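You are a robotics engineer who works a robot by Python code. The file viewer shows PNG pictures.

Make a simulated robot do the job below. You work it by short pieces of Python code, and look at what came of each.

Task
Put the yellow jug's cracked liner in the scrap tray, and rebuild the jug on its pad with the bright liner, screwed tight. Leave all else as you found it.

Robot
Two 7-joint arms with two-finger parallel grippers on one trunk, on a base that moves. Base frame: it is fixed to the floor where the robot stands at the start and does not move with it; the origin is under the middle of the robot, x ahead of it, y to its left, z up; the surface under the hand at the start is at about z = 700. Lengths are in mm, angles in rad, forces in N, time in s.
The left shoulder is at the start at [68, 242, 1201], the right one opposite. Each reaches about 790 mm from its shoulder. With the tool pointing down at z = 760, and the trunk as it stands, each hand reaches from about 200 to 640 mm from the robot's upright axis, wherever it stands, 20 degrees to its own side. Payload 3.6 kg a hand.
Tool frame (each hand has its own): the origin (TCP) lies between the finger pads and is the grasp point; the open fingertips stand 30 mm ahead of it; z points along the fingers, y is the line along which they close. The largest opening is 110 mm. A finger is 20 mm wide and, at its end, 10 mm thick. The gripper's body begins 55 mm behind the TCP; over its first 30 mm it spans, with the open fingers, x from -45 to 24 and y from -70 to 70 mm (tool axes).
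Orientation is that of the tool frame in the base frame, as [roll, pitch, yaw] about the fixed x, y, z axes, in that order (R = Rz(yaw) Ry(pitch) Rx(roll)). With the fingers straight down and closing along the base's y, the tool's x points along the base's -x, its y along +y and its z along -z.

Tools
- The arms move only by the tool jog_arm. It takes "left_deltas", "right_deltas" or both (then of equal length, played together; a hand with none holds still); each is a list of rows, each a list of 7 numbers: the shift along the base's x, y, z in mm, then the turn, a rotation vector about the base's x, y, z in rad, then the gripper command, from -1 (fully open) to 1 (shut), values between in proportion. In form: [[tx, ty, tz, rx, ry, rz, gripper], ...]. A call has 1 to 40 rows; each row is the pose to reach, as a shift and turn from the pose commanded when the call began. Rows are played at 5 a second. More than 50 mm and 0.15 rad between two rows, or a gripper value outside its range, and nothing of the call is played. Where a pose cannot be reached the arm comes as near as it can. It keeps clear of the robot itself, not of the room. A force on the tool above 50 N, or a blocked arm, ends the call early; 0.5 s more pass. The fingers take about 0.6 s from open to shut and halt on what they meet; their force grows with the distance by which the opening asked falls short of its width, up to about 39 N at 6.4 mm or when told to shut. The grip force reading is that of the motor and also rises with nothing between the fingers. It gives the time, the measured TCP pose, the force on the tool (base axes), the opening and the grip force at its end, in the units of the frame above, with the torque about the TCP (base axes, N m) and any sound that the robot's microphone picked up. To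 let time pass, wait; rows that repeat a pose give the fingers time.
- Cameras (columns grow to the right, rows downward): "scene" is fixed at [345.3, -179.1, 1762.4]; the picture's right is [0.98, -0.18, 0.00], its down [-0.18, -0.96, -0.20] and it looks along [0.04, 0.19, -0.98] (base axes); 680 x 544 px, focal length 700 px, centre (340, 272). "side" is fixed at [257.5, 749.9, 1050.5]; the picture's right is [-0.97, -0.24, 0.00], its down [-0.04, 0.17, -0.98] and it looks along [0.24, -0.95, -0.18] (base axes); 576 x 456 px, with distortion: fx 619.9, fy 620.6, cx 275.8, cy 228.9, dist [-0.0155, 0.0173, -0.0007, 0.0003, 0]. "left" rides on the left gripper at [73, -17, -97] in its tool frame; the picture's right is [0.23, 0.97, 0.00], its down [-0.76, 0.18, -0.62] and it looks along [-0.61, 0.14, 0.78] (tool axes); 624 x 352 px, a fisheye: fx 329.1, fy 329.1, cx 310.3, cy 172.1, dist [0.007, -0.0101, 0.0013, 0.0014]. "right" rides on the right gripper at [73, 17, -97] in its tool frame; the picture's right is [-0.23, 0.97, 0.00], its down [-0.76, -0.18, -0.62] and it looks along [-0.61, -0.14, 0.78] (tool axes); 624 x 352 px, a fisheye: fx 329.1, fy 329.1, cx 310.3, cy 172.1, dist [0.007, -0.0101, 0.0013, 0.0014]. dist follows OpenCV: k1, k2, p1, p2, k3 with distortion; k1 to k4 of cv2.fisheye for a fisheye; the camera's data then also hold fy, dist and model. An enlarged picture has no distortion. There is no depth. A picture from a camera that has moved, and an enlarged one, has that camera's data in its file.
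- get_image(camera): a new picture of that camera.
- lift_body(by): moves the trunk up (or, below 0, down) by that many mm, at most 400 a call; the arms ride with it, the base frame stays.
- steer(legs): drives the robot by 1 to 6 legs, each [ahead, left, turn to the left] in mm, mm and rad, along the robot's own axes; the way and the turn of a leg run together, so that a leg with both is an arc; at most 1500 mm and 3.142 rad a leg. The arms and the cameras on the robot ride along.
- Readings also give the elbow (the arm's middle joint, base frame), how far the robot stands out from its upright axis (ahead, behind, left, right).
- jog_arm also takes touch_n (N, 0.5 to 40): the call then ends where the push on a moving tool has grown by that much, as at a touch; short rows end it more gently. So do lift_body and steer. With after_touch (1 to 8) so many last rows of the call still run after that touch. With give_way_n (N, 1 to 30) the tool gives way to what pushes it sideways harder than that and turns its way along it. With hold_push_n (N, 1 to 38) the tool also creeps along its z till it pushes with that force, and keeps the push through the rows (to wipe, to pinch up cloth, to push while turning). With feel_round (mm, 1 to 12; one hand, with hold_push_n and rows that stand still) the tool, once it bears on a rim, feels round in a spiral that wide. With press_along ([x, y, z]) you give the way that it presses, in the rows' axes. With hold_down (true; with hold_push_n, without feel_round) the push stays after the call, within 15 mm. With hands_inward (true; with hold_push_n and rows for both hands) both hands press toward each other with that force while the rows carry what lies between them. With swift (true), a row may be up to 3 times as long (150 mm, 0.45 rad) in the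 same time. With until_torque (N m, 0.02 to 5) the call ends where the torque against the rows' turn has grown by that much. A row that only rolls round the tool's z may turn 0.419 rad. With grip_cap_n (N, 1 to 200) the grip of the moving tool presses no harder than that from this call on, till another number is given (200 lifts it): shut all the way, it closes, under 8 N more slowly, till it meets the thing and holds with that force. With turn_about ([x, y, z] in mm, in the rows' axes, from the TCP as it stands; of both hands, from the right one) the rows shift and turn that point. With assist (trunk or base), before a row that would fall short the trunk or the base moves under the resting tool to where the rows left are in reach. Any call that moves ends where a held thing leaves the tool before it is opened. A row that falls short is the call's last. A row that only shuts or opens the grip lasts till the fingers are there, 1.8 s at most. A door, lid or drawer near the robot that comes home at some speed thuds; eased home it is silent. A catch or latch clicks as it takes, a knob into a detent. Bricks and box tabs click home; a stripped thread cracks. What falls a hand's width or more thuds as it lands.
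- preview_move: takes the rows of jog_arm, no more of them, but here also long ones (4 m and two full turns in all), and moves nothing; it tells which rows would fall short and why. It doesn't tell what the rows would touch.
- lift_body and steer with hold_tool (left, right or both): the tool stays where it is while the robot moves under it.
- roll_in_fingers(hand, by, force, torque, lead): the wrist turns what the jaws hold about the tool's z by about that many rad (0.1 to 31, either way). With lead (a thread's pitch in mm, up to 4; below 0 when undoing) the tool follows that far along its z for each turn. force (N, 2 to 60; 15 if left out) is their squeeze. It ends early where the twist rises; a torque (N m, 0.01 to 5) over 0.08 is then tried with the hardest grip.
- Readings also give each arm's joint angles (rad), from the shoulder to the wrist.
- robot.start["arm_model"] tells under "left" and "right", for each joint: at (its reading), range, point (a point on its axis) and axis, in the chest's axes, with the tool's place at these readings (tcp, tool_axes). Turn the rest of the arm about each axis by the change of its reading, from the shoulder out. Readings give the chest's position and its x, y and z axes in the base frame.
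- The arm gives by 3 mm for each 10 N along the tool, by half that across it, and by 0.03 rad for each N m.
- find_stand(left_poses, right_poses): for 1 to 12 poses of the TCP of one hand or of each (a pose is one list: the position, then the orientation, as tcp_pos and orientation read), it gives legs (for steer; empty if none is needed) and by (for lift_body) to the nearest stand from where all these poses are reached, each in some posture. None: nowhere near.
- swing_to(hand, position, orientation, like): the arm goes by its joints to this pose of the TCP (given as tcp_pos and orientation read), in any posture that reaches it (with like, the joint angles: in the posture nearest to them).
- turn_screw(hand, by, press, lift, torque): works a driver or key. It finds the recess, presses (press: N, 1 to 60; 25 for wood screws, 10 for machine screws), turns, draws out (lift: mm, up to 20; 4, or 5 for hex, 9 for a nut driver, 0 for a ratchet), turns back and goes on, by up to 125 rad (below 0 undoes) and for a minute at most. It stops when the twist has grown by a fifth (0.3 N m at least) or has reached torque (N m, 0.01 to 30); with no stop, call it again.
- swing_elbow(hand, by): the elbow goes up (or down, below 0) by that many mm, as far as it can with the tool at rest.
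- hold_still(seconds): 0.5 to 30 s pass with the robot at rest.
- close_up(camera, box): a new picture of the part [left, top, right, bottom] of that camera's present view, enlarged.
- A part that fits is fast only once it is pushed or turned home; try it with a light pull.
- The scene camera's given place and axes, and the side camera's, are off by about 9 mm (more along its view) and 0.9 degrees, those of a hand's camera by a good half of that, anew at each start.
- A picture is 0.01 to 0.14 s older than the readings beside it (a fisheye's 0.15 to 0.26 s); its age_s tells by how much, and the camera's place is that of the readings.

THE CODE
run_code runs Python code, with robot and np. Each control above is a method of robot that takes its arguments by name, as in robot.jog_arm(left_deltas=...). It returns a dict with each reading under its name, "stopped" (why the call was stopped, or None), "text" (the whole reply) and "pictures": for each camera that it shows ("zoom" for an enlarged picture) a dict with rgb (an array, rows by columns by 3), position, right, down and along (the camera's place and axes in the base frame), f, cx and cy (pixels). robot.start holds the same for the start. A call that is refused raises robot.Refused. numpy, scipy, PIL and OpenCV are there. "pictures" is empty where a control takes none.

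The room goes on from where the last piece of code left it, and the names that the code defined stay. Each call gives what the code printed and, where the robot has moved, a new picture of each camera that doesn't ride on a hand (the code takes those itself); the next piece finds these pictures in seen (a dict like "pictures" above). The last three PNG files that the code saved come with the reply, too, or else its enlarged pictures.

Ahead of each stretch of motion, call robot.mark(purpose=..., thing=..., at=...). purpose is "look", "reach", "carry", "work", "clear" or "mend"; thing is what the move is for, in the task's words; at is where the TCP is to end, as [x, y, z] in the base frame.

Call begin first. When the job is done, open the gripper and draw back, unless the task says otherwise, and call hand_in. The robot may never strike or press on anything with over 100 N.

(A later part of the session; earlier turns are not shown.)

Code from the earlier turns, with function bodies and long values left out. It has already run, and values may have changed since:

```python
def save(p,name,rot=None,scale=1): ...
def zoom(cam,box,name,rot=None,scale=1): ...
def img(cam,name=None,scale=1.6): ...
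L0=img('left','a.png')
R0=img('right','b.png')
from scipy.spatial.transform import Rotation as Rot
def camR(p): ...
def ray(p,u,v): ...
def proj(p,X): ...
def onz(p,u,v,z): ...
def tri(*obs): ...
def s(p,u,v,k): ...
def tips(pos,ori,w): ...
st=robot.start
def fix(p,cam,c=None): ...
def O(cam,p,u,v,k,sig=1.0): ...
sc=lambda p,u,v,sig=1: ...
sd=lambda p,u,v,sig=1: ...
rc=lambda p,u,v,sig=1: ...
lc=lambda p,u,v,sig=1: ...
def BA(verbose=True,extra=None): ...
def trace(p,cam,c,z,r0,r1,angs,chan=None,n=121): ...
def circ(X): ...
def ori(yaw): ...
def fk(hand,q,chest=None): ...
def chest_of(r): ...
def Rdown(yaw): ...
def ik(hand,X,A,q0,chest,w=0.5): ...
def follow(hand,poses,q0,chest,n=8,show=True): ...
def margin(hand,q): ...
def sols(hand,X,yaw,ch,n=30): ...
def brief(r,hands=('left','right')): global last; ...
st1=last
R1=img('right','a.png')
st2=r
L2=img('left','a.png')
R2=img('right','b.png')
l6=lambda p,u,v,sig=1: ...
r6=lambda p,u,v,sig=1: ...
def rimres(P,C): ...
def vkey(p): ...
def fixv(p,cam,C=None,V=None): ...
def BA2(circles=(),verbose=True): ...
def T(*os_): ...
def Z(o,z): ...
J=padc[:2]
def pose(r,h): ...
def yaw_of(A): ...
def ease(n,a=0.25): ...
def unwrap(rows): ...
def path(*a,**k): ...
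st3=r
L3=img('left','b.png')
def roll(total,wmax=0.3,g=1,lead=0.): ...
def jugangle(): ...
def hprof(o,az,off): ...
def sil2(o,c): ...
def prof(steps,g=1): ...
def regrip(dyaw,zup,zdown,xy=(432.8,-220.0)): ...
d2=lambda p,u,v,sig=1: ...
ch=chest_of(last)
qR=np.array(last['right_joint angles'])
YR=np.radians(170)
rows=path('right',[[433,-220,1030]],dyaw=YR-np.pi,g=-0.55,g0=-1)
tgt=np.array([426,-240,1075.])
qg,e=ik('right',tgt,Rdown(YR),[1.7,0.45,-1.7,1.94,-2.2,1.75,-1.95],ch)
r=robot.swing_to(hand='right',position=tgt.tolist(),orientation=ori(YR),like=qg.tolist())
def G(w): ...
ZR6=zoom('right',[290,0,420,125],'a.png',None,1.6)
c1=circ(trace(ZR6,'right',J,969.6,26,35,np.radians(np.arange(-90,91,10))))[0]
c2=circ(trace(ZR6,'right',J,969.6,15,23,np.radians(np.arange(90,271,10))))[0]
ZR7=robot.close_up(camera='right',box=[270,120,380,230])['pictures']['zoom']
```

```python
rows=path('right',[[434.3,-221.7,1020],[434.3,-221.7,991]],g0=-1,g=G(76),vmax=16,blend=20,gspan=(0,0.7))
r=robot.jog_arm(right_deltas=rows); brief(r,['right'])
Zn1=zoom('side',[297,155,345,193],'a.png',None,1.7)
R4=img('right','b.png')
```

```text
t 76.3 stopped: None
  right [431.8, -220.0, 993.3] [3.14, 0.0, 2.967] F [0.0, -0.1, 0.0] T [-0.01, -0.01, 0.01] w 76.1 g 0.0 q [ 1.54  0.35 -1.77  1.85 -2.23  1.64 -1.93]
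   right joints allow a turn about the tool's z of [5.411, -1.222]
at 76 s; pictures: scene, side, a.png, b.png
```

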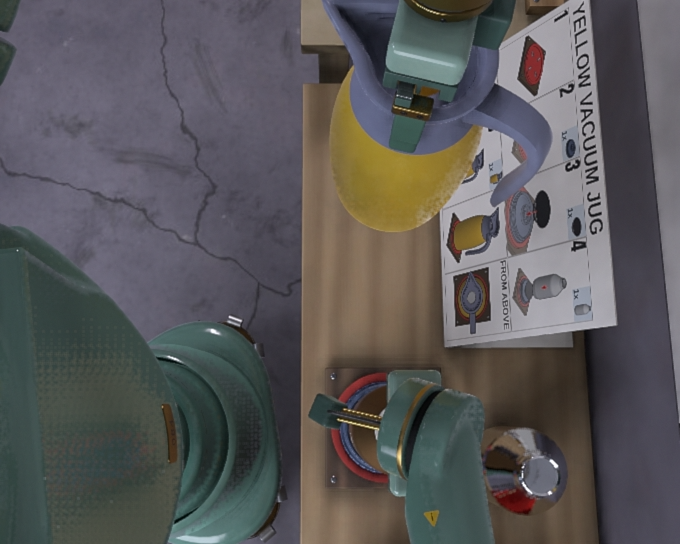

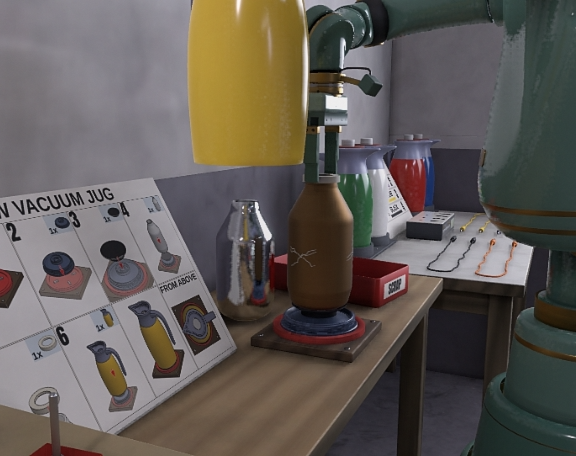

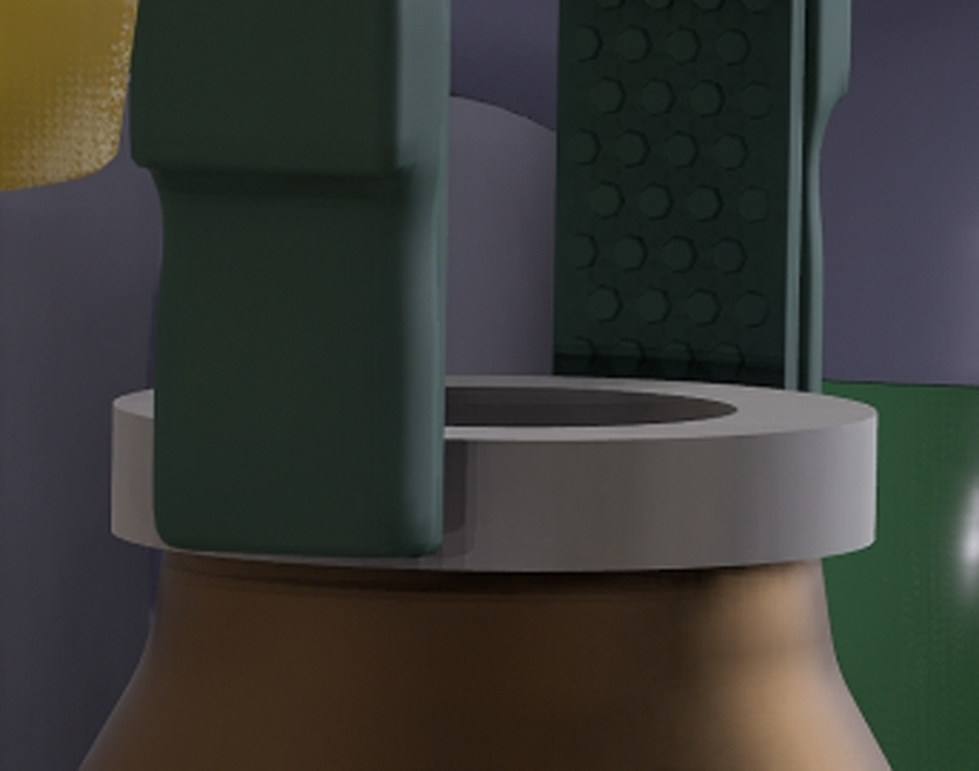

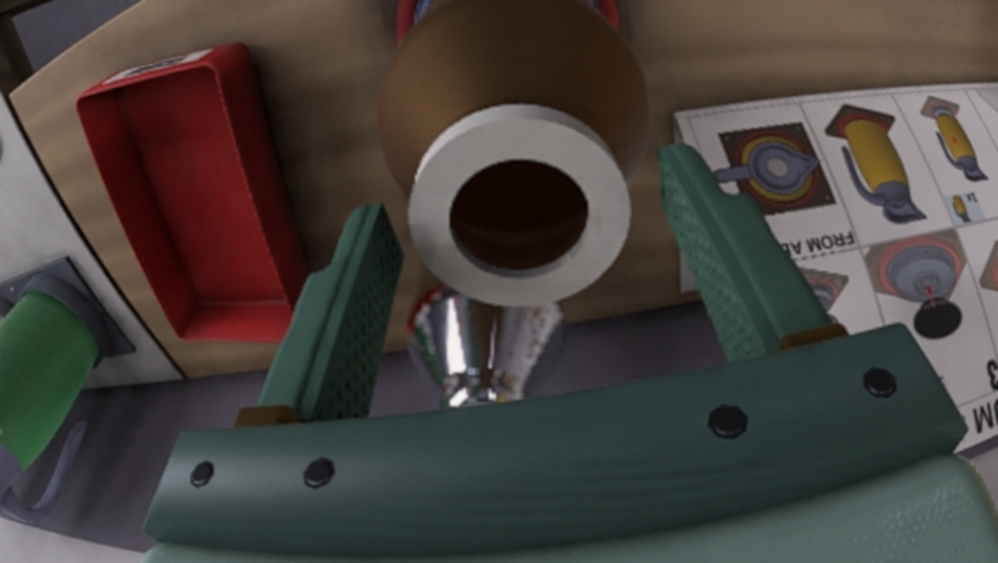

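```python
def intool(p,h,r):
    X,A=pose(r,h); return A.T@(np.array(p['position'])-X), Rot.from_matrix(A.T@camR(p)).as_euler('xyz',degrees=True)
print(intool(R4,'right',last),intool(R0,'right',st),intool(R2,'right',st2),intool(R1,'right',st1))
print(intool(L0,'left',st),intool(L2,'left',st2),intool(L3,'left',st3))
ZR8=zoom('right',[215,55,445,205],'a.png',None,1.6)
for z in (968,969.6,971):
    c1=circ(trace(ZR8,'right',J,z,26,35,np.radians(np.arange(-90,71,10))))[0]
    c2=circ(trace(ZR8,'right',J,z,15,23,np.radians(np.arange(90,261,10))))[0]; print(z,c1,c2)
X,A=pose(last,'right'); Tt=tips(X,last['right_orientation'],76.1)
for k in [(-1,-1,0),(-1,1,0),(1,-1,0),(1,1,0)]: print(k,proj(fix(ZR8,'right'),Tt[k])*1.6,proj(fix(Zn1,'side'),Tt[k])*1.7)
print(proj(fix(Zn1,'side'),[Tt[(1,1,10)],Tt[(1,-1,10)]])*1.7)
```

```text
(array([ 74.25,  16.4 , -96.47]), array([-38.4 ,   0.01, 103.26])) (array([ 74.09,  16.59, -97.81]), array([-38.6 ,  -0.01, 103.28])) (array([ 74.65,  17.19, -97.97]), array([-38.58,  -0.15, 103.1 ])) (array([ 74.71,  17.03, -96.49]), array([-38.59,  -0.09, 103.13]))
(array([ 72.49, -16.1 , -97.75]), array([-38.63,   0.06,  76.79])) (array([ 72.47, -15.66, -97.64]), array([-38.51,  -0.04,  76.85])) (array([ 72.19, -17.54, -97.59]), array([-38.56,  -0.12,  76.8 ]))
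968 [ 433.29 -222.02   29.8 ] [ 432.91 -222.06   18.88]
969.6 [ 432.21 -221.69   29.45] [ 432.04 -221.75   18.71]
971 [ 431.37 -221.47   29.13] [ 431.13 -221.48   18.44]
(-1, -1, 0) [[178.68 653.5 ]] [[551.12 449.33]]
(-1, 1, 0) [[116.9  510.92]] [[785.51 459.36]]
(1, -1, 0) [[836.05 526.88]] [[205.42 527.02]]
(1, 1, 0) [[829.89 360.47]] [[453.78 538.44]]
[[406.59 549.69]
 [156.28 538.07]]
at 76 s; pictures: a.png
```

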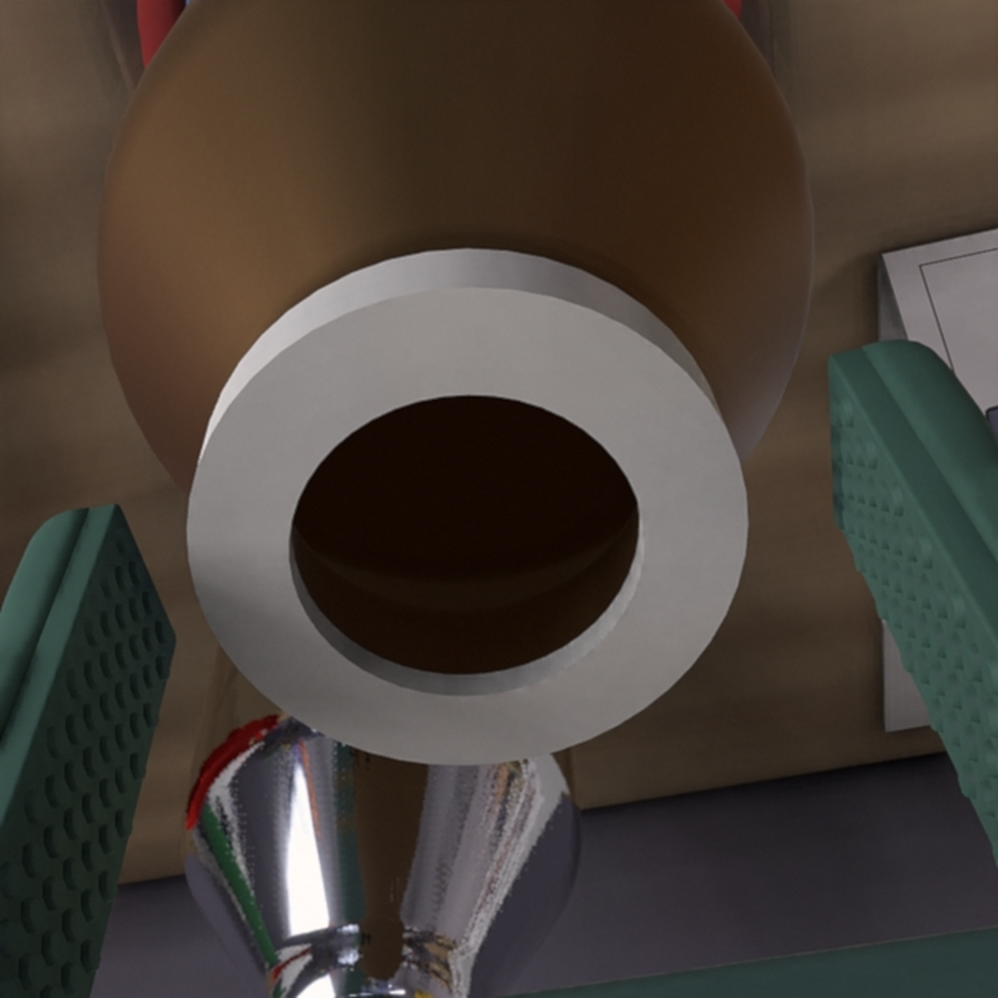

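```python
d=[0.5,-1.6,-1.7]
rows=[[*d,0,0,0,G(68)],[*d,0,0,0,G(64)],[*d,0,0,0,1],[*d,0,0,0,1]]
r=robot.jog_arm(right_deltas=rows,grip_cap_n=12); brief(r,['right']); stRing=r
Rring=img('right'); Zn2=zoom('side',[297,155,345,193],'a.png',None,1.7)
if 55<r['right_width']<62 and r['right_finger_force']>6:
    robot.mark(purpose='carry',thing='seal ring, set aside on the table',at=[420,-367,731])
    r=robot.jog_arm(right_deltas=[[0,0,z,0,0,0,1] for z in (2,6,12,18)]); brief(r,['right'])
    Zn3=zoom('side',[297,155,345,193],'b.png',None,1.7)
    R5=img('right','c.png')
```

```text
t 78.1 stopped: None
  right [432.9, -221.8, 989.2] [3.134, -0.006, 2.965] F [-0.3, -0.9, 1.3] T [-0.04, -0.01, -0.02] w 58.9 g 9.8 q [ 1.54  0.35 -1.77  1.85 -2.22  1.63 -1.93]
   right joints allow a turn about the tool's z of [5.411, -1.222]
t 79.2 stopped: None
  right [432.5, -220.2, 1008.3] [3.134, -0.004, 2.967] F [-0.5, -0.1, -0.4] T [0.02, -0.01, 0.01] w 58.9 g 10.5 q [ 1.57  0.36 -1.76  1.87 -2.2   1.66 -1.94]
   right joints allow a turn about the tool's z of [5.411, -1.222]
at 79 s; pictures: scene, side, a.png, b.png, c.png
```

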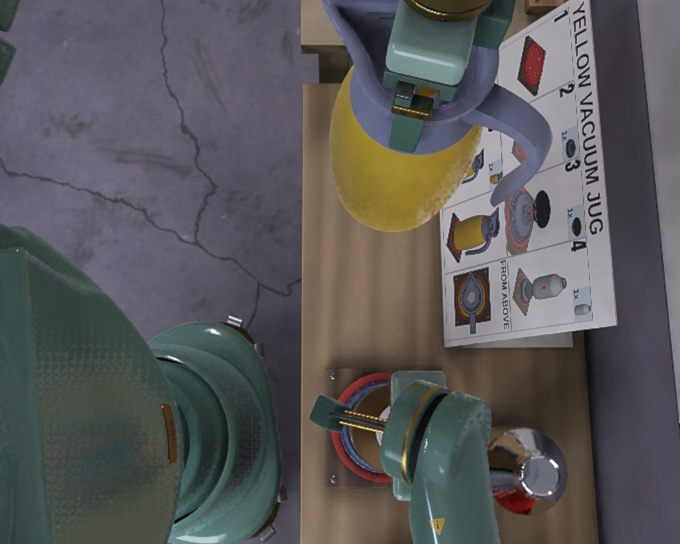

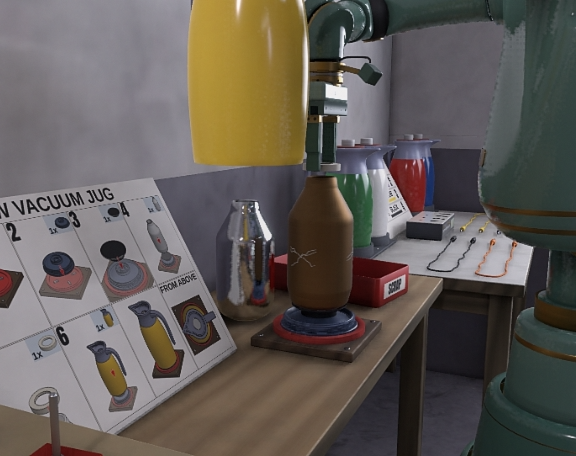

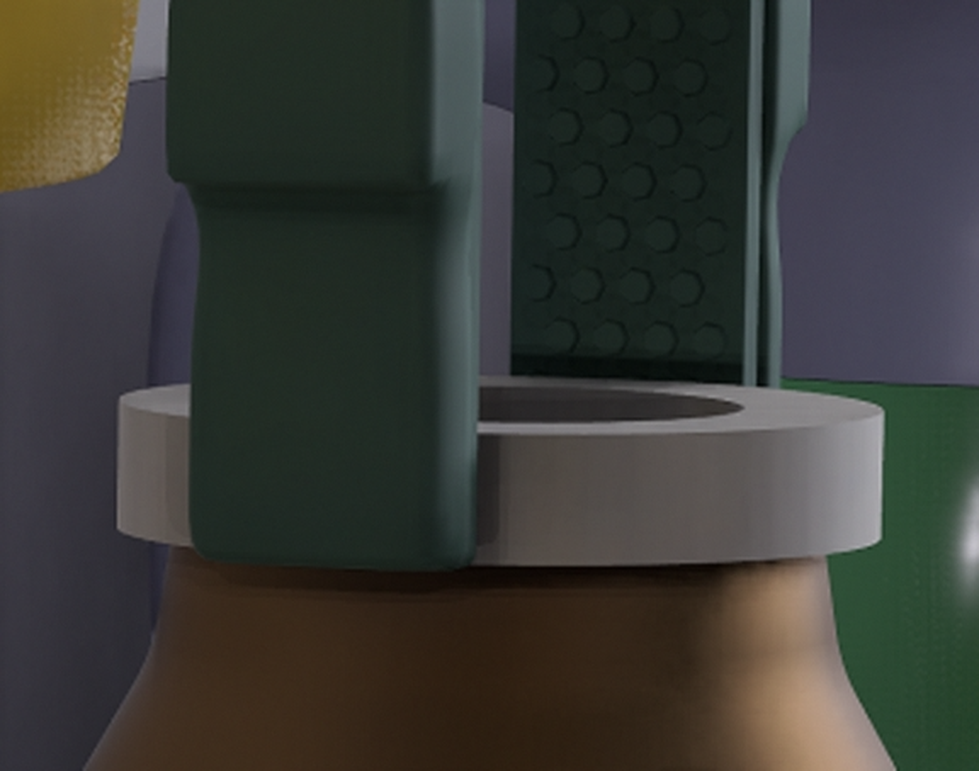

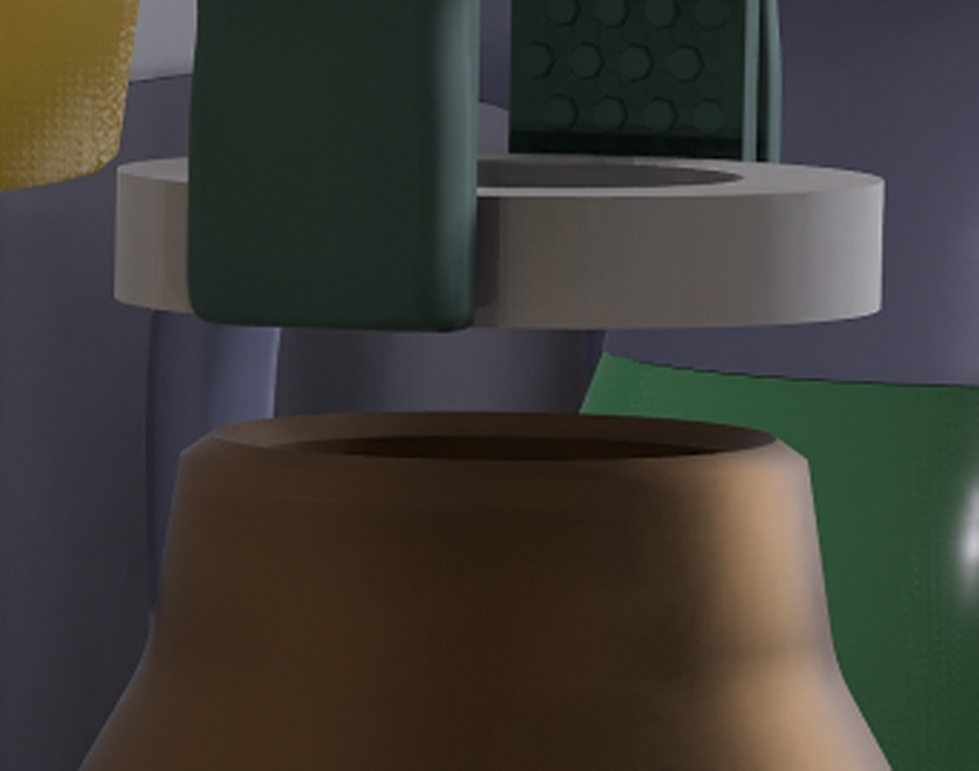

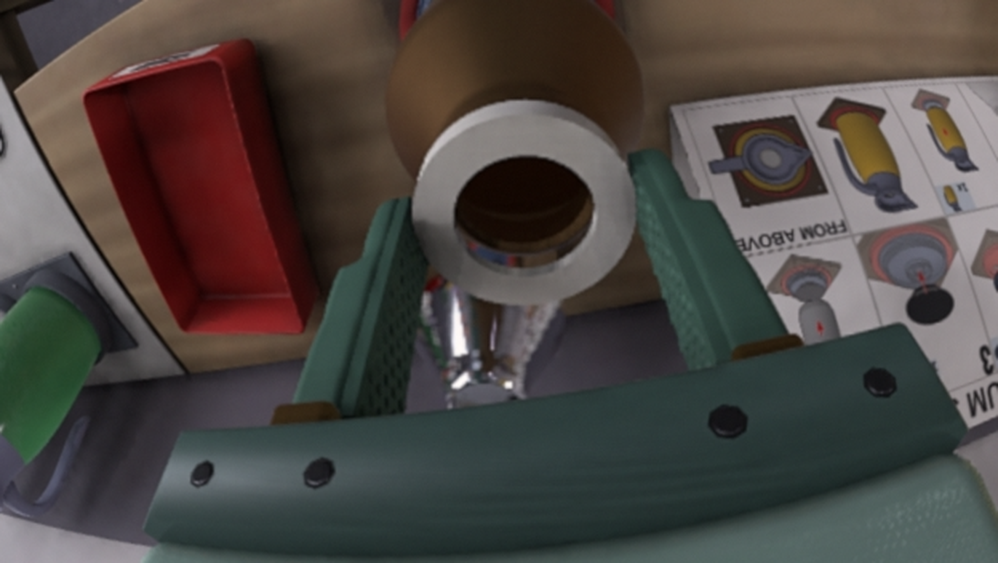

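```python
RS=np.array([418,-367.])
rows=path('right',[[RS[0],RS[1]-4,1012],[RS[0],RS[1],738]],g=1,vmax=32,blend=70)
pv=robot.preview_move(right_deltas=rows)['text']; print(len(rows),pv)
if pv.startswith('every'):
    r=robot.jog_arm(right_deltas=rows); brief(r,['right'])
    if not r['stopped']:
        r=robot.jog_arm(right_deltas=[[0,0,-z,0,0,0,1] for z in (2.5,4.5,6,7,8,9,10)],touch_n=1.5); brief(r,['right'])
R6=img('right','a.png')
```

```text
16 every row is in reach
t 82.8 stopped: None
  right [418.8, -369.6, 738.4] [3.141, 0.001, 2.966] F [-0.7, 0.8, 0.6] T [-0.01, 0.03, -0.02] w 58.9 g 10.3 q [ 1.06  0.55 -1.95  1.47 -2.4   1.05 -2.04]
   right joints allow a turn about the tool's z of [5.411, -1.396]
t 84.7 stopped: stopped in row 7 (right hand): the force on the tool changed by as much as was asked; the commanded pose now lies on the row's line, as far along as the tool got
  right [418.6, -367.4, 729.7] [3.141, 0.002, 2.966] F [-0.4, -1.0, 2.0] T [-0.01, -0.04, -0.01] w 58.9 g 9.9 q [ 1.05  0.54 -1.94  1.44 -2.4   1.04 -2.05]
   right joints allow a turn about the tool's z of [5.411, -1.222]
   stopped in row 7 (right hand) the force on the tool changed by as much as was asked; the commanded pose now lies on the row's line, as far along as the tool got
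at 85 s; pictures: scene, side, a.png
```

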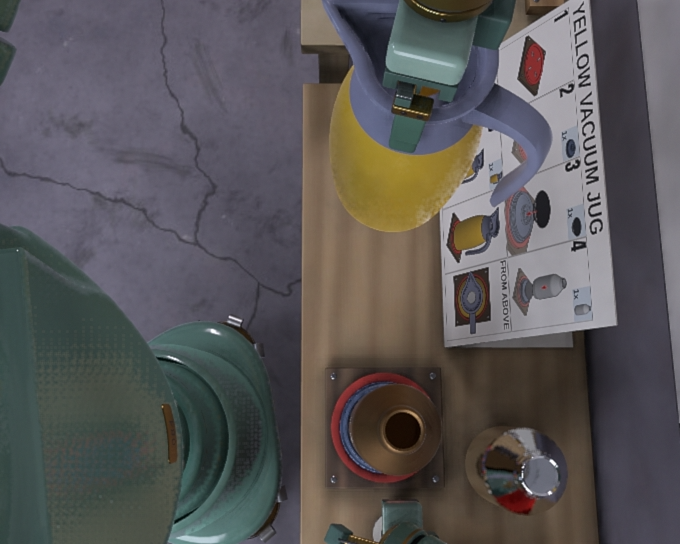

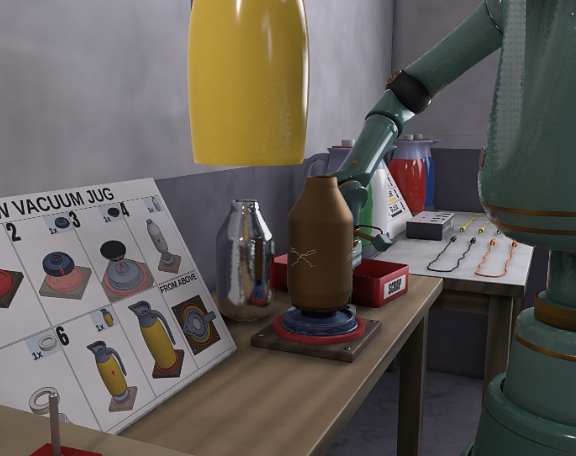

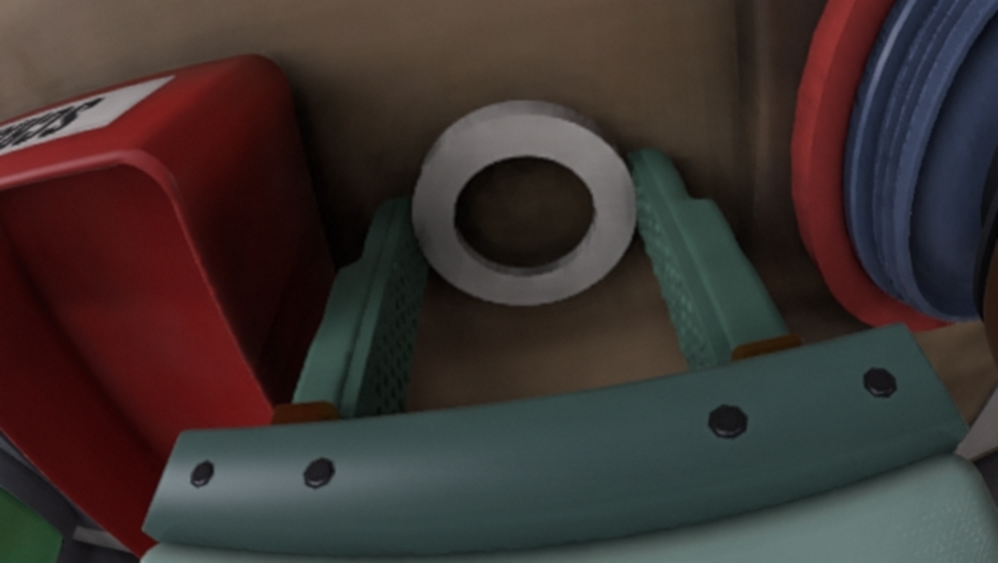

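```python
stRS=last
robot.mark(purpose='reach',thing='cracked liner',at=[432.8,-220.3,985])
rows=path('right',[[RS[0],RS[1],1035],[432.9,-220.6,1035],[432.9,-220.6,985]],g=G(70),vmax=36,blend=[85,35])
rows=[[0,0,0,0,0,0,G(70)]]*2+rows
print(np.array(rows)[:,:3].round().tolist())
pv=robot.preview_move(right_deltas=rows)['text']; print(len(rows),pv)
if pv.startswith('every'):
    r=robot.jog_arm(right_deltas=rows); brief(r,['right'])
Zn4=zoom('side',[297,160,345,198],'a.png',None,1.7)
ZR9=zoom('right',[215,55,445,205],'b.png',None,1.6)
```

```text
[[0.0, 0.0, 0.0], [0.0, 0.0, 0.0], [-0.0, 0.0, 6.0], [-0.0, 0.0, 18.0], [-0.0, 0.0, 42.0], [-0.0, 0.0, 74.0], [-0.0, 0.0, 108.0], [-0.0, 0.0, 143.0], [-0.0, 0.0, 178.0], [-0.0, 0.0, 212.0], [-0.0, 3.0, 247.0], [1.0, 15.0, 279.0], [4.0, 42.0, 300.0], [7.0, 75.0, 305.0], [11.0, 110.0, 305.0], [14.0, 139.0, 295.0], [14.0, 147.0, 274.0], [14.0, 147.0, 261.0], [14.0, 147.0, 255.0]]
19 every row is in reach
t 89.1 stopped: None
  right [433.4, -222.4, 985.6] [-3.141, 0.001, 2.966] F [0.1, 0.5, 1.3] T [0.02, -0.01, 0.0] w 70.0 g 0.1 q [ 1.55  0.34 -1.81  1.84 -2.21  1.6  -1.91]
   right joints allow a turn about the tool's z of [5.411, -1.222]
at 89 s; pictures: scene, side, a.png, b.png
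```

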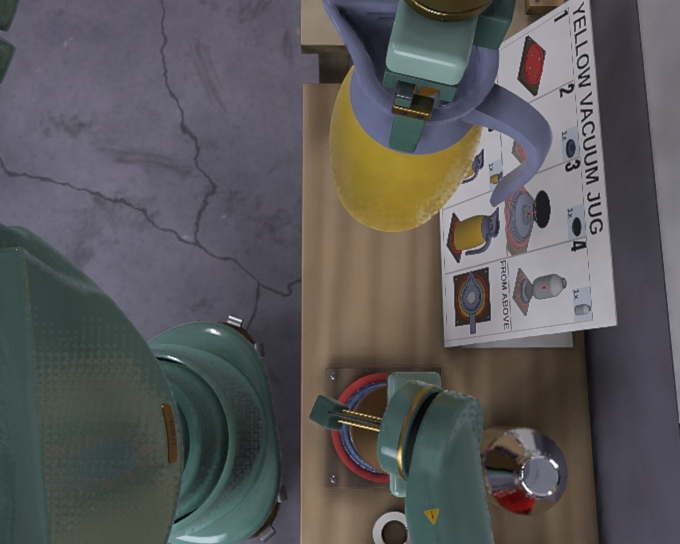

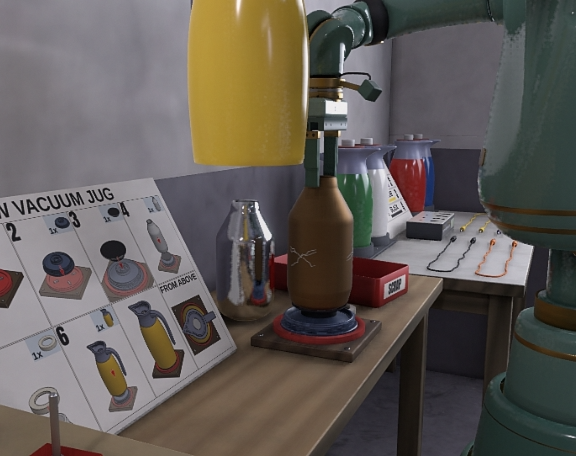

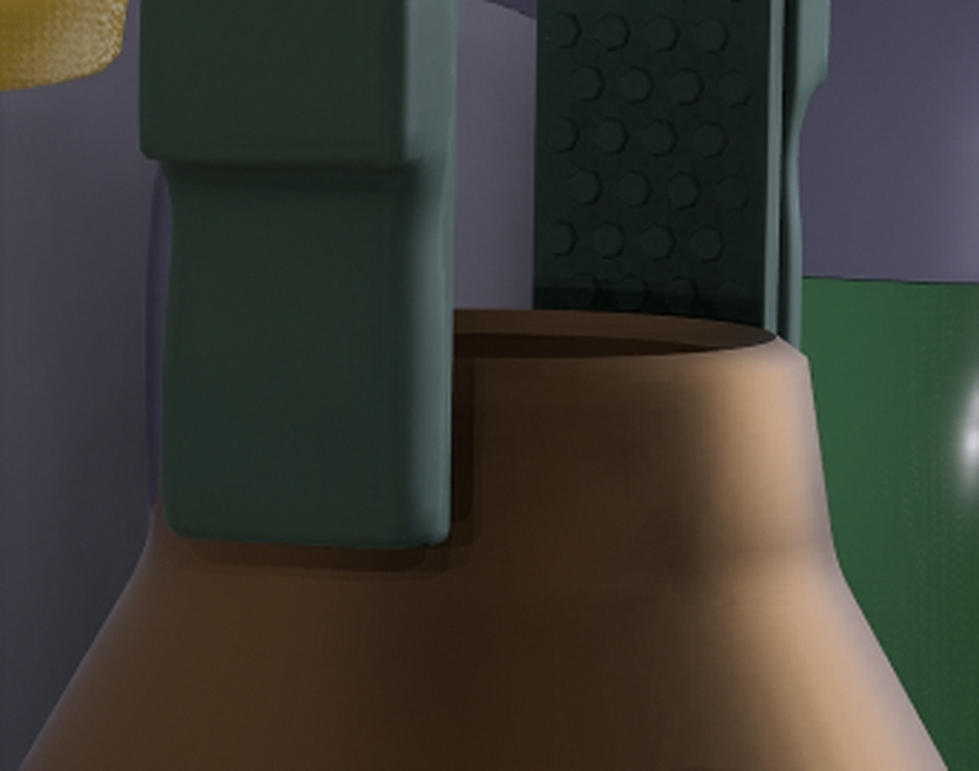

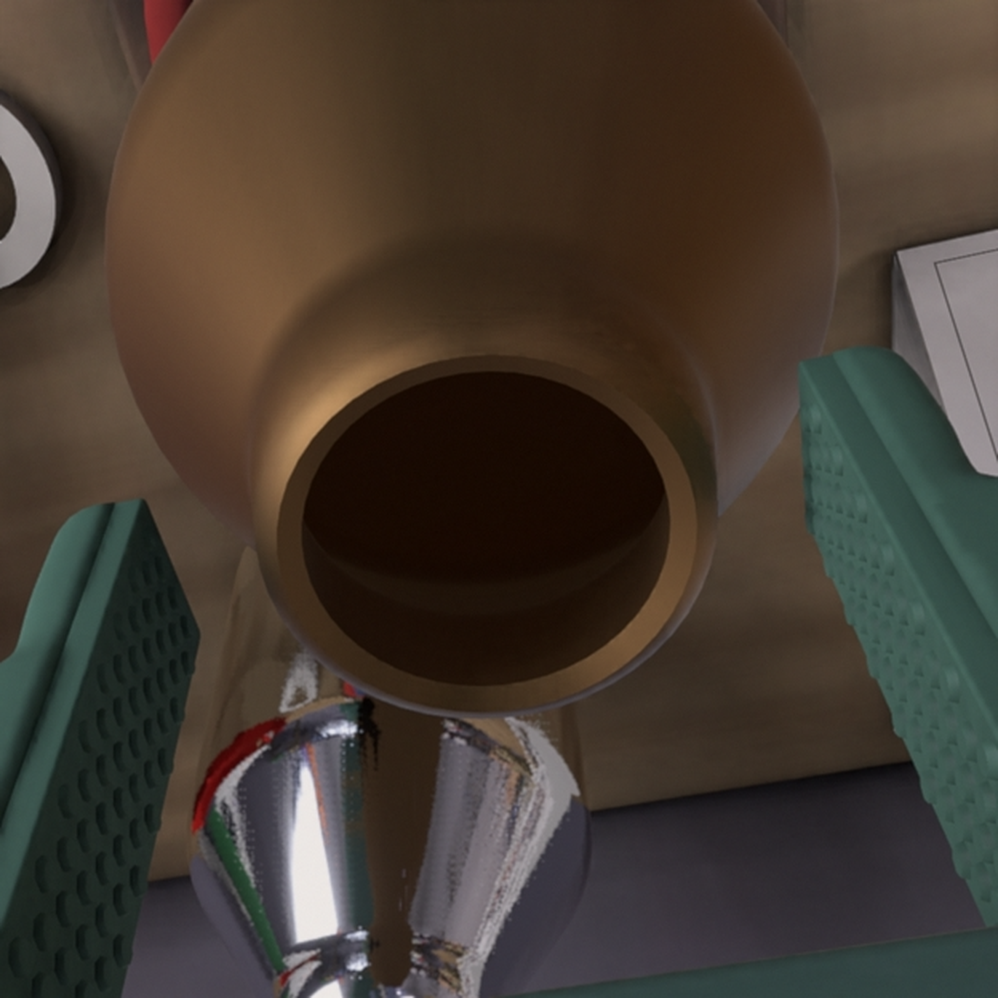

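```python
r=robot.jog_arm(right_deltas=[[0,0,0,0,0,0,G(60)],[0,0,0,0,0,0,1],[0,0,0,0,0,0,1]],grip_cap_n=26); brief(r,['right']); stOld=r
Zn5=zoom('side',[297,160,345,198],'a.png',None,1.7)
Zold=robot.close_up(camera='right',box=[215,55,445,205])['pictures']['zoom']
if 45<r['right_width']<56:
    robot.mark(purpose='carry',thing='cracked liner to the scrap tray',at=[450,-521,934])
    r=robot.jog_arm(right_deltas=[[0,0,z,0,0,0,1] for z in (2,6,13,21,27)]); brief(r,['right'])
    Zb2=zoom('side',[280,275,360,345],'b.png',None,1.7)
    Zold2=zoom('right',[215,55,445,205],'c.png',None,1.6)
```

```text
t 90.5 stopped: None
  right [433.9, -222.7, 985.6] [-3.138, -0.003, 2.967] F [-0.1, 0.1, -0.5] T [-0.05, 0.05, 0.0] w 52.2 g 24.2 q [ 1.55  0.34 -1.81  1.84 -2.21  1.6  -1.92]
   right joints allow a turn about the tool's z of [5.411, -1.222]
t 91.9 stopped: None
  right [433.7, -222.0, 1013.1] [-3.138, -0.001, 2.967] F [-0.5, -0.8, -1.3] T [0.0, 0.01, -0.01] w 52.2 g 23.8 q [ 1.61  0.35 -1.78  1.87 -2.16  1.64 -1.93]
   right joints allow a turn about the tool's z of [5.411, -1.222]
at 92 s; pictures: scene, side, a.png, b.png, c.png
```

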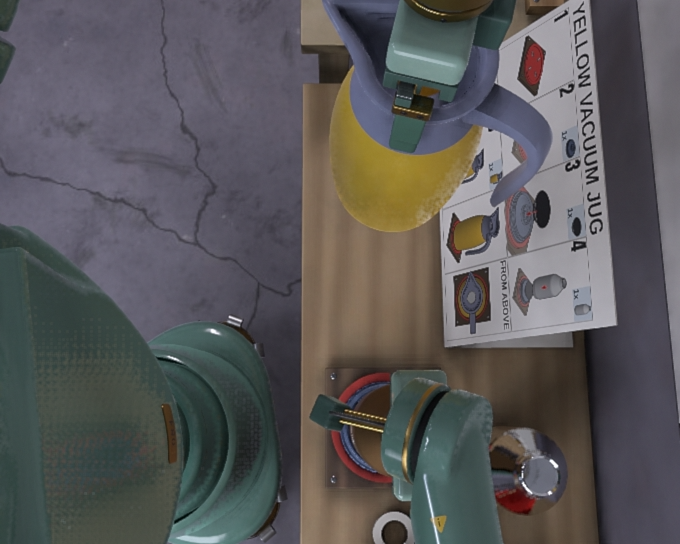

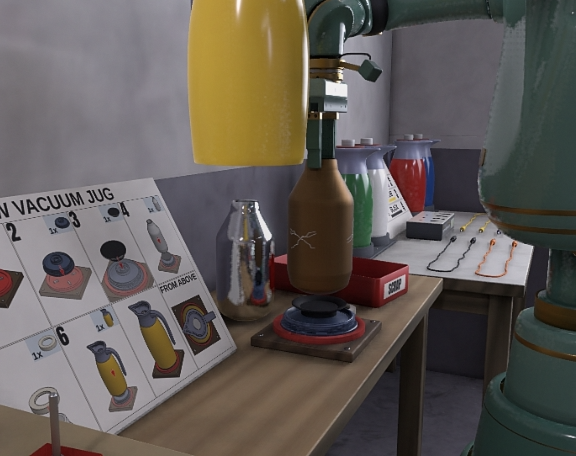

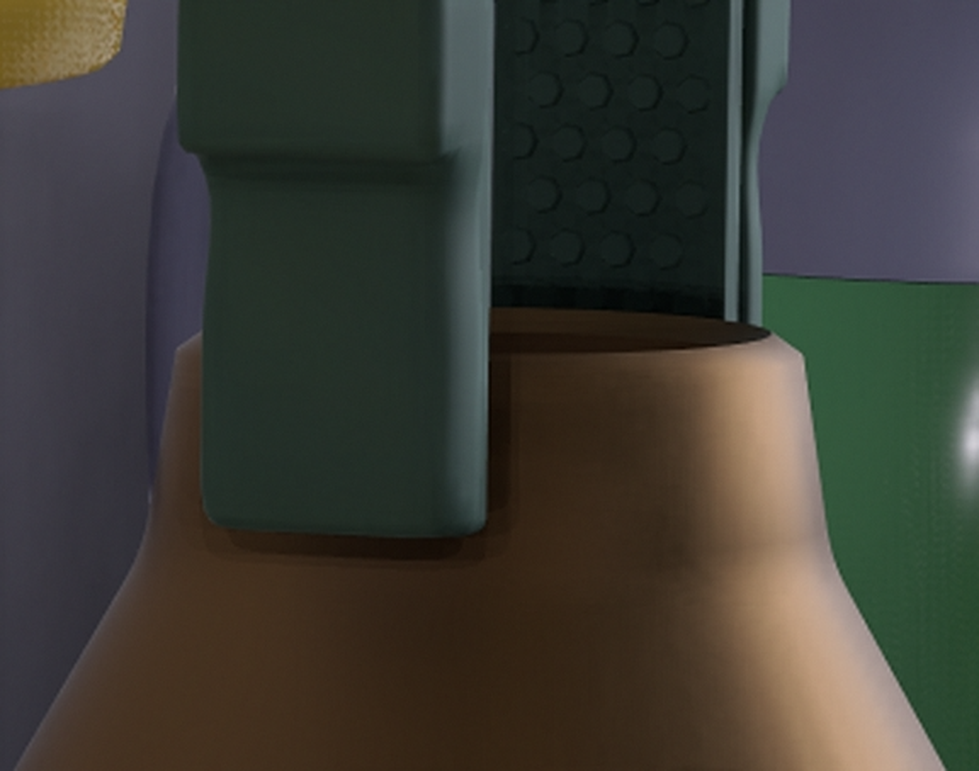

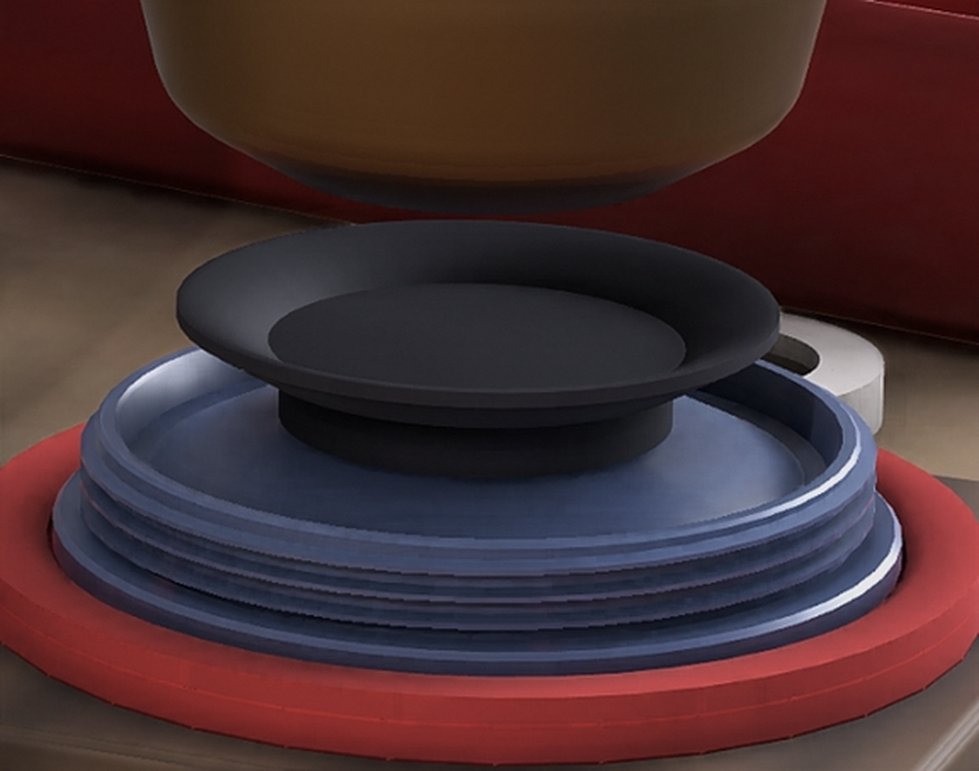

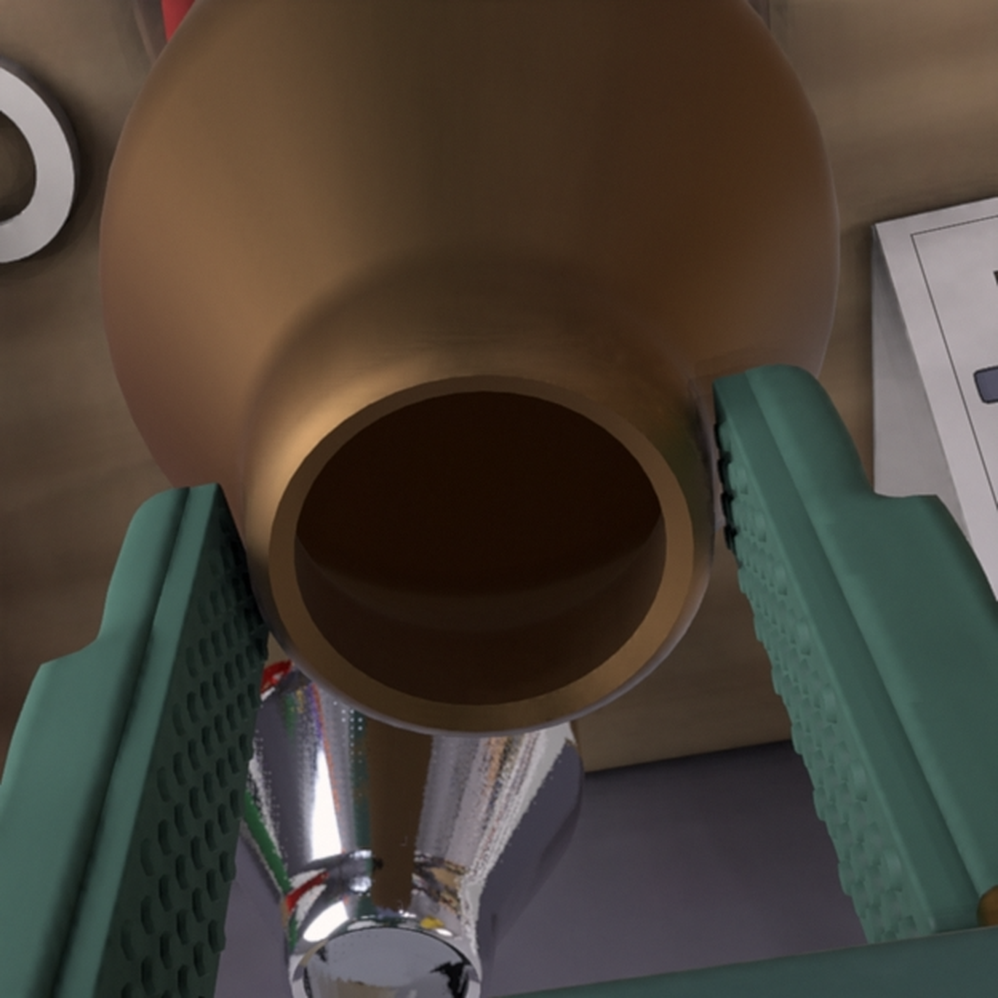

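```python
TC=np.array([450,-521.])
rows=path('right',[[438,-290,1026],[TC[0],TC[1],1026],[TC[0],TC[1],944]],g=1,vmax=24,blend=[40,32])
pv=robot.preview_move(right_deltas=rows)['text']; print(len(rows),pv)
if pv.startswith('every'):
    r=robot.jog_arm(right_deltas=rows); brief(r,['right'])
    if not r['stopped']:
        r=robot.jog_arm(right_deltas=[[0,0,-z,0,0,0,1] for z in (3,5.5,7.5,9,10.5,12,13.5,15)],touch_n=2.2); brief(r,['right'])
R7=img('right','a.png')
Zb3=zoom('side',[280,275,360,345],'b.png',None,1.7)
Zc4=zoom('scene',[325,365,455,495],'c.png',None,1.5)
```

```text
20 every row is in reach
t 96.4 stopped: None
  right [450.4, -522.1, 941.7] [-3.139, -0.001, 2.967] F [0.6, 0.4, -1.4] T [0.01, -0.04, 0.0] w 52.2 g 24.0 q [ 1.57  1.11 -1.97  1.88 -2.14  1.35 -2.54]
   right joints allow a turn about the tool's z of [5.76, -0.524]
t 97.9 stopped: stopped in row 5 (right hand): the force on the tool changed by as much as was asked; the commanded pose now lies on the row's line, as far along as the tool got
  right [449.9, -521.8, 935.2] [-3.138, -0.001, 2.967] F [0.4, 0.3, -0.7] T [-0.04, -0.01, 0.03] w 52.2 g 24.0 q [ 1.55  1.1  -1.97  1.87 -2.15  1.33 -2.52]
   right joints allow a turn about the tool's z of [5.76, -0.524]
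   stopped in row 5 (right hand) the force on the tool changed by as much as was asked; the commanded pose now lies on the row's line, as far along as the tool got
at 98 s; pictures: scene, side, a.png, b.png, c.png
```

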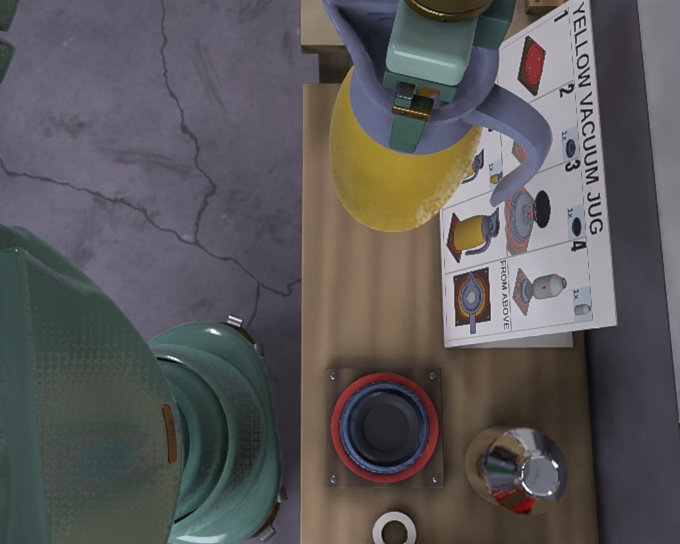

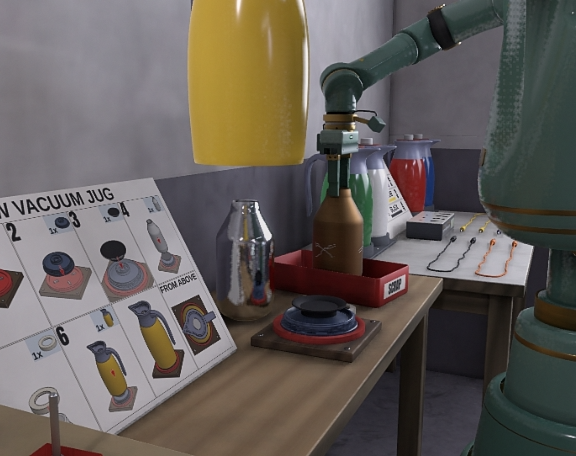

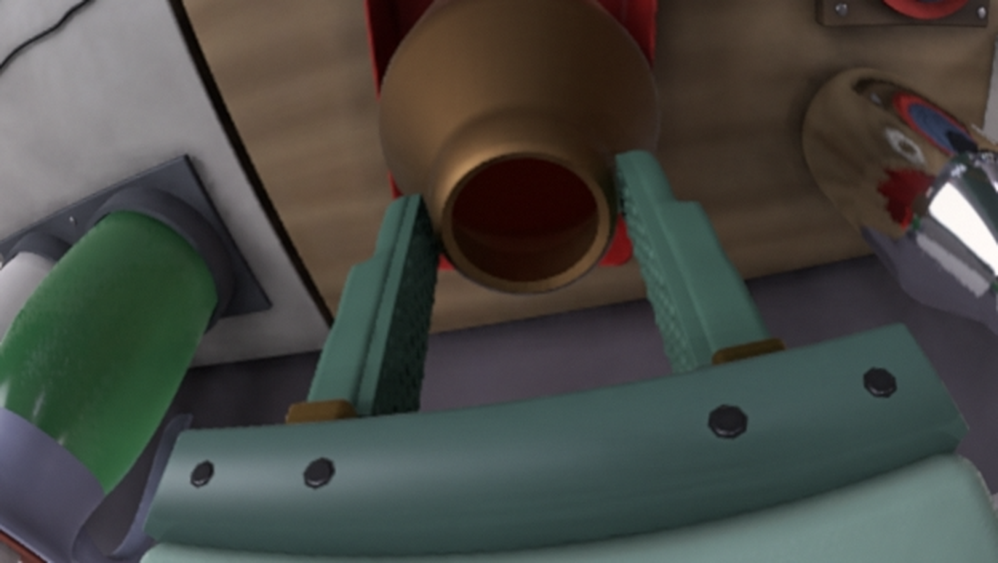

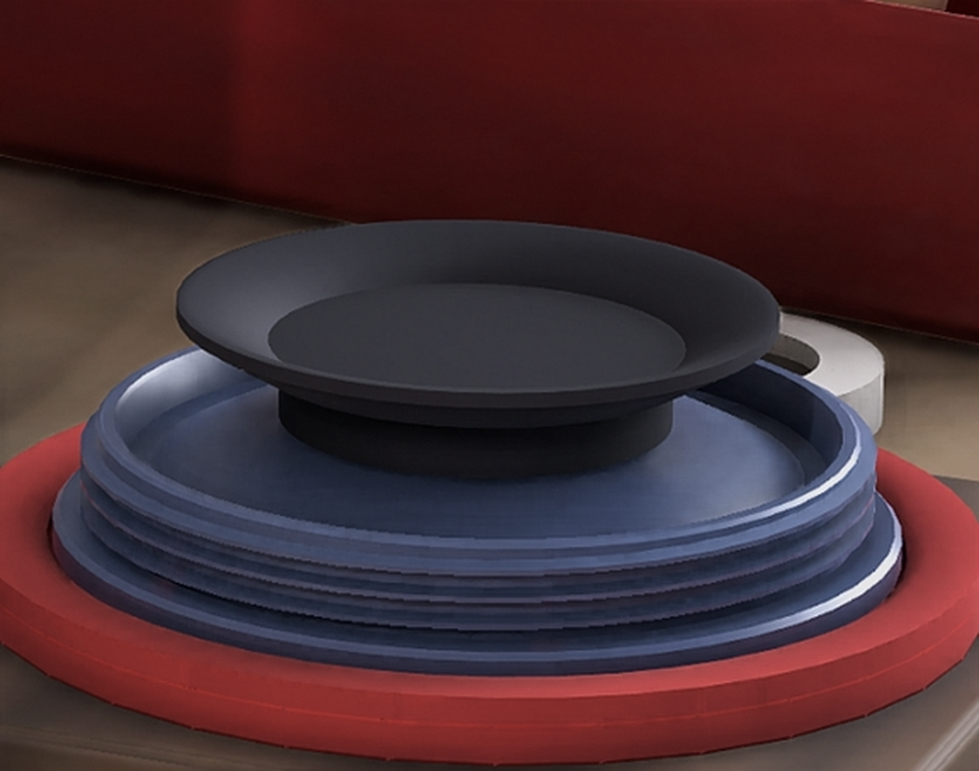

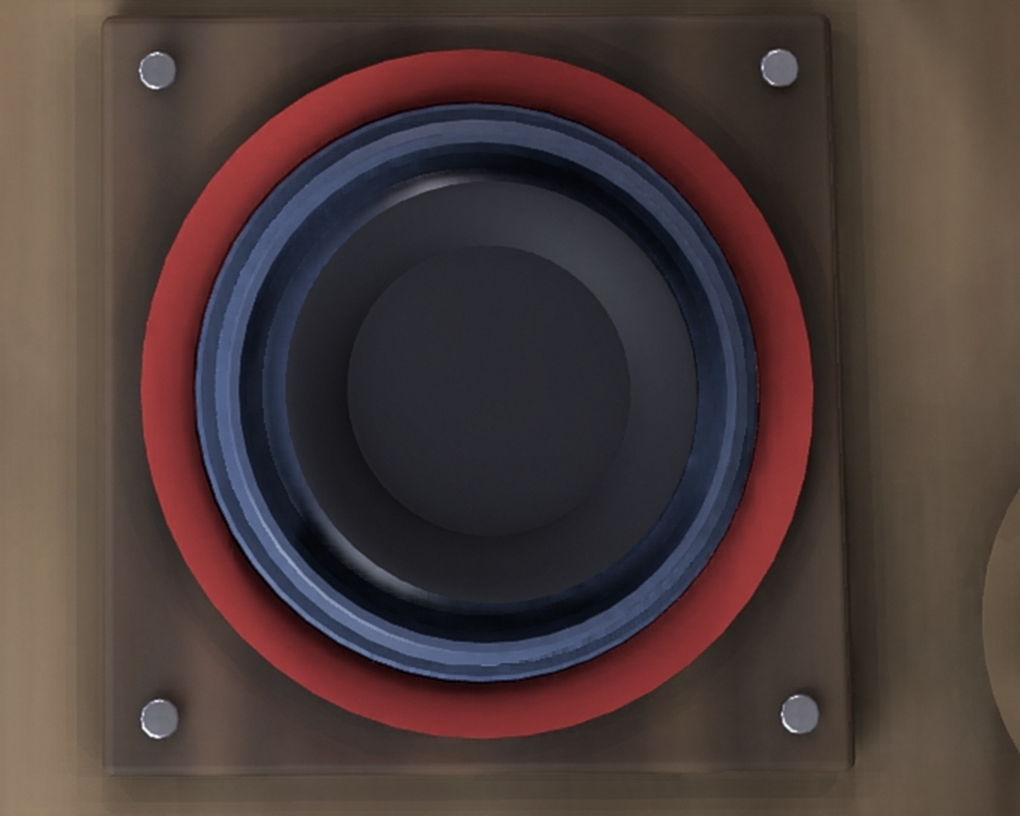

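```python
print('dish',circ(trace(Zc4,'scene',J,753,27,35,np.radians(np.arange(0,360,10))))[0])
robot.mark(purpose='reach',thing='bright liner',at=[583.5,-301,931.5])
X0=pose(last,'right')[0]
rows=path('right',[[X0[0],X0[1],988],[583.5,-301,988],[583.5,-301,931.5]],g=G(74),vmax=32,blend=[30,30])
rows=[[0,0,0,0,0,0,G(62)],[0,0,0,0,0,0,G(74)]]+rows
print(np.array(rows)[:,:3].round().tolist())
pv=robot.preview_move(right_deltas=rows)['text']; print(len(rows),pv)
if pv.startswith('every'):
    r=robot.jog_arm(right_deltas=rows); brief(r,['right'])
Zn6=zoom('side',[222,186,267,222],'a.png',None,1.7)
ZR10=zoom('right',[215,55,445,205],'b.png',None,1.6)
```

```text
dish [ 433.16 -220.27   31.13]
[[0.0, 0.0, 0.0], [0.0, 0.0, 0.0], [0.0, 0.0, 6.0], [0.0, 0.0, 20.0], [4.0, 6.0, 45.0], [19.0, 31.0, 53.0], [35.0, 58.0, 53.0], [51.0, 85.0, 53.0], [68.0, 112.0, 53.0], [84.0, 139.0, 53.0], [100.0, 166.0, 53.0], [117.0, 193.0, 53.0], [131.0, 217.0, 42.0], [134.0, 221.0, 17.0], [134.0, 221.0, 2.0], [134.0, 221.0, -4.0]]
16 every row is in reach
t 101.7 stopped: None
  right [585.6, -301.7, 931.6] [3.138, 0.003, 2.964] F [-0.6, 0.7, 0.6] T [0.02, 0.0, -0.02] w 74.5 g 0.1 q [ 1.47  0.32 -1.83  1.18 -2.02  1.44 -2.49]
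   right joints allow a turn about the tool's z of [5.76, -0.524]
at 102 s; pictures: scene, side, a.png, b.png
```

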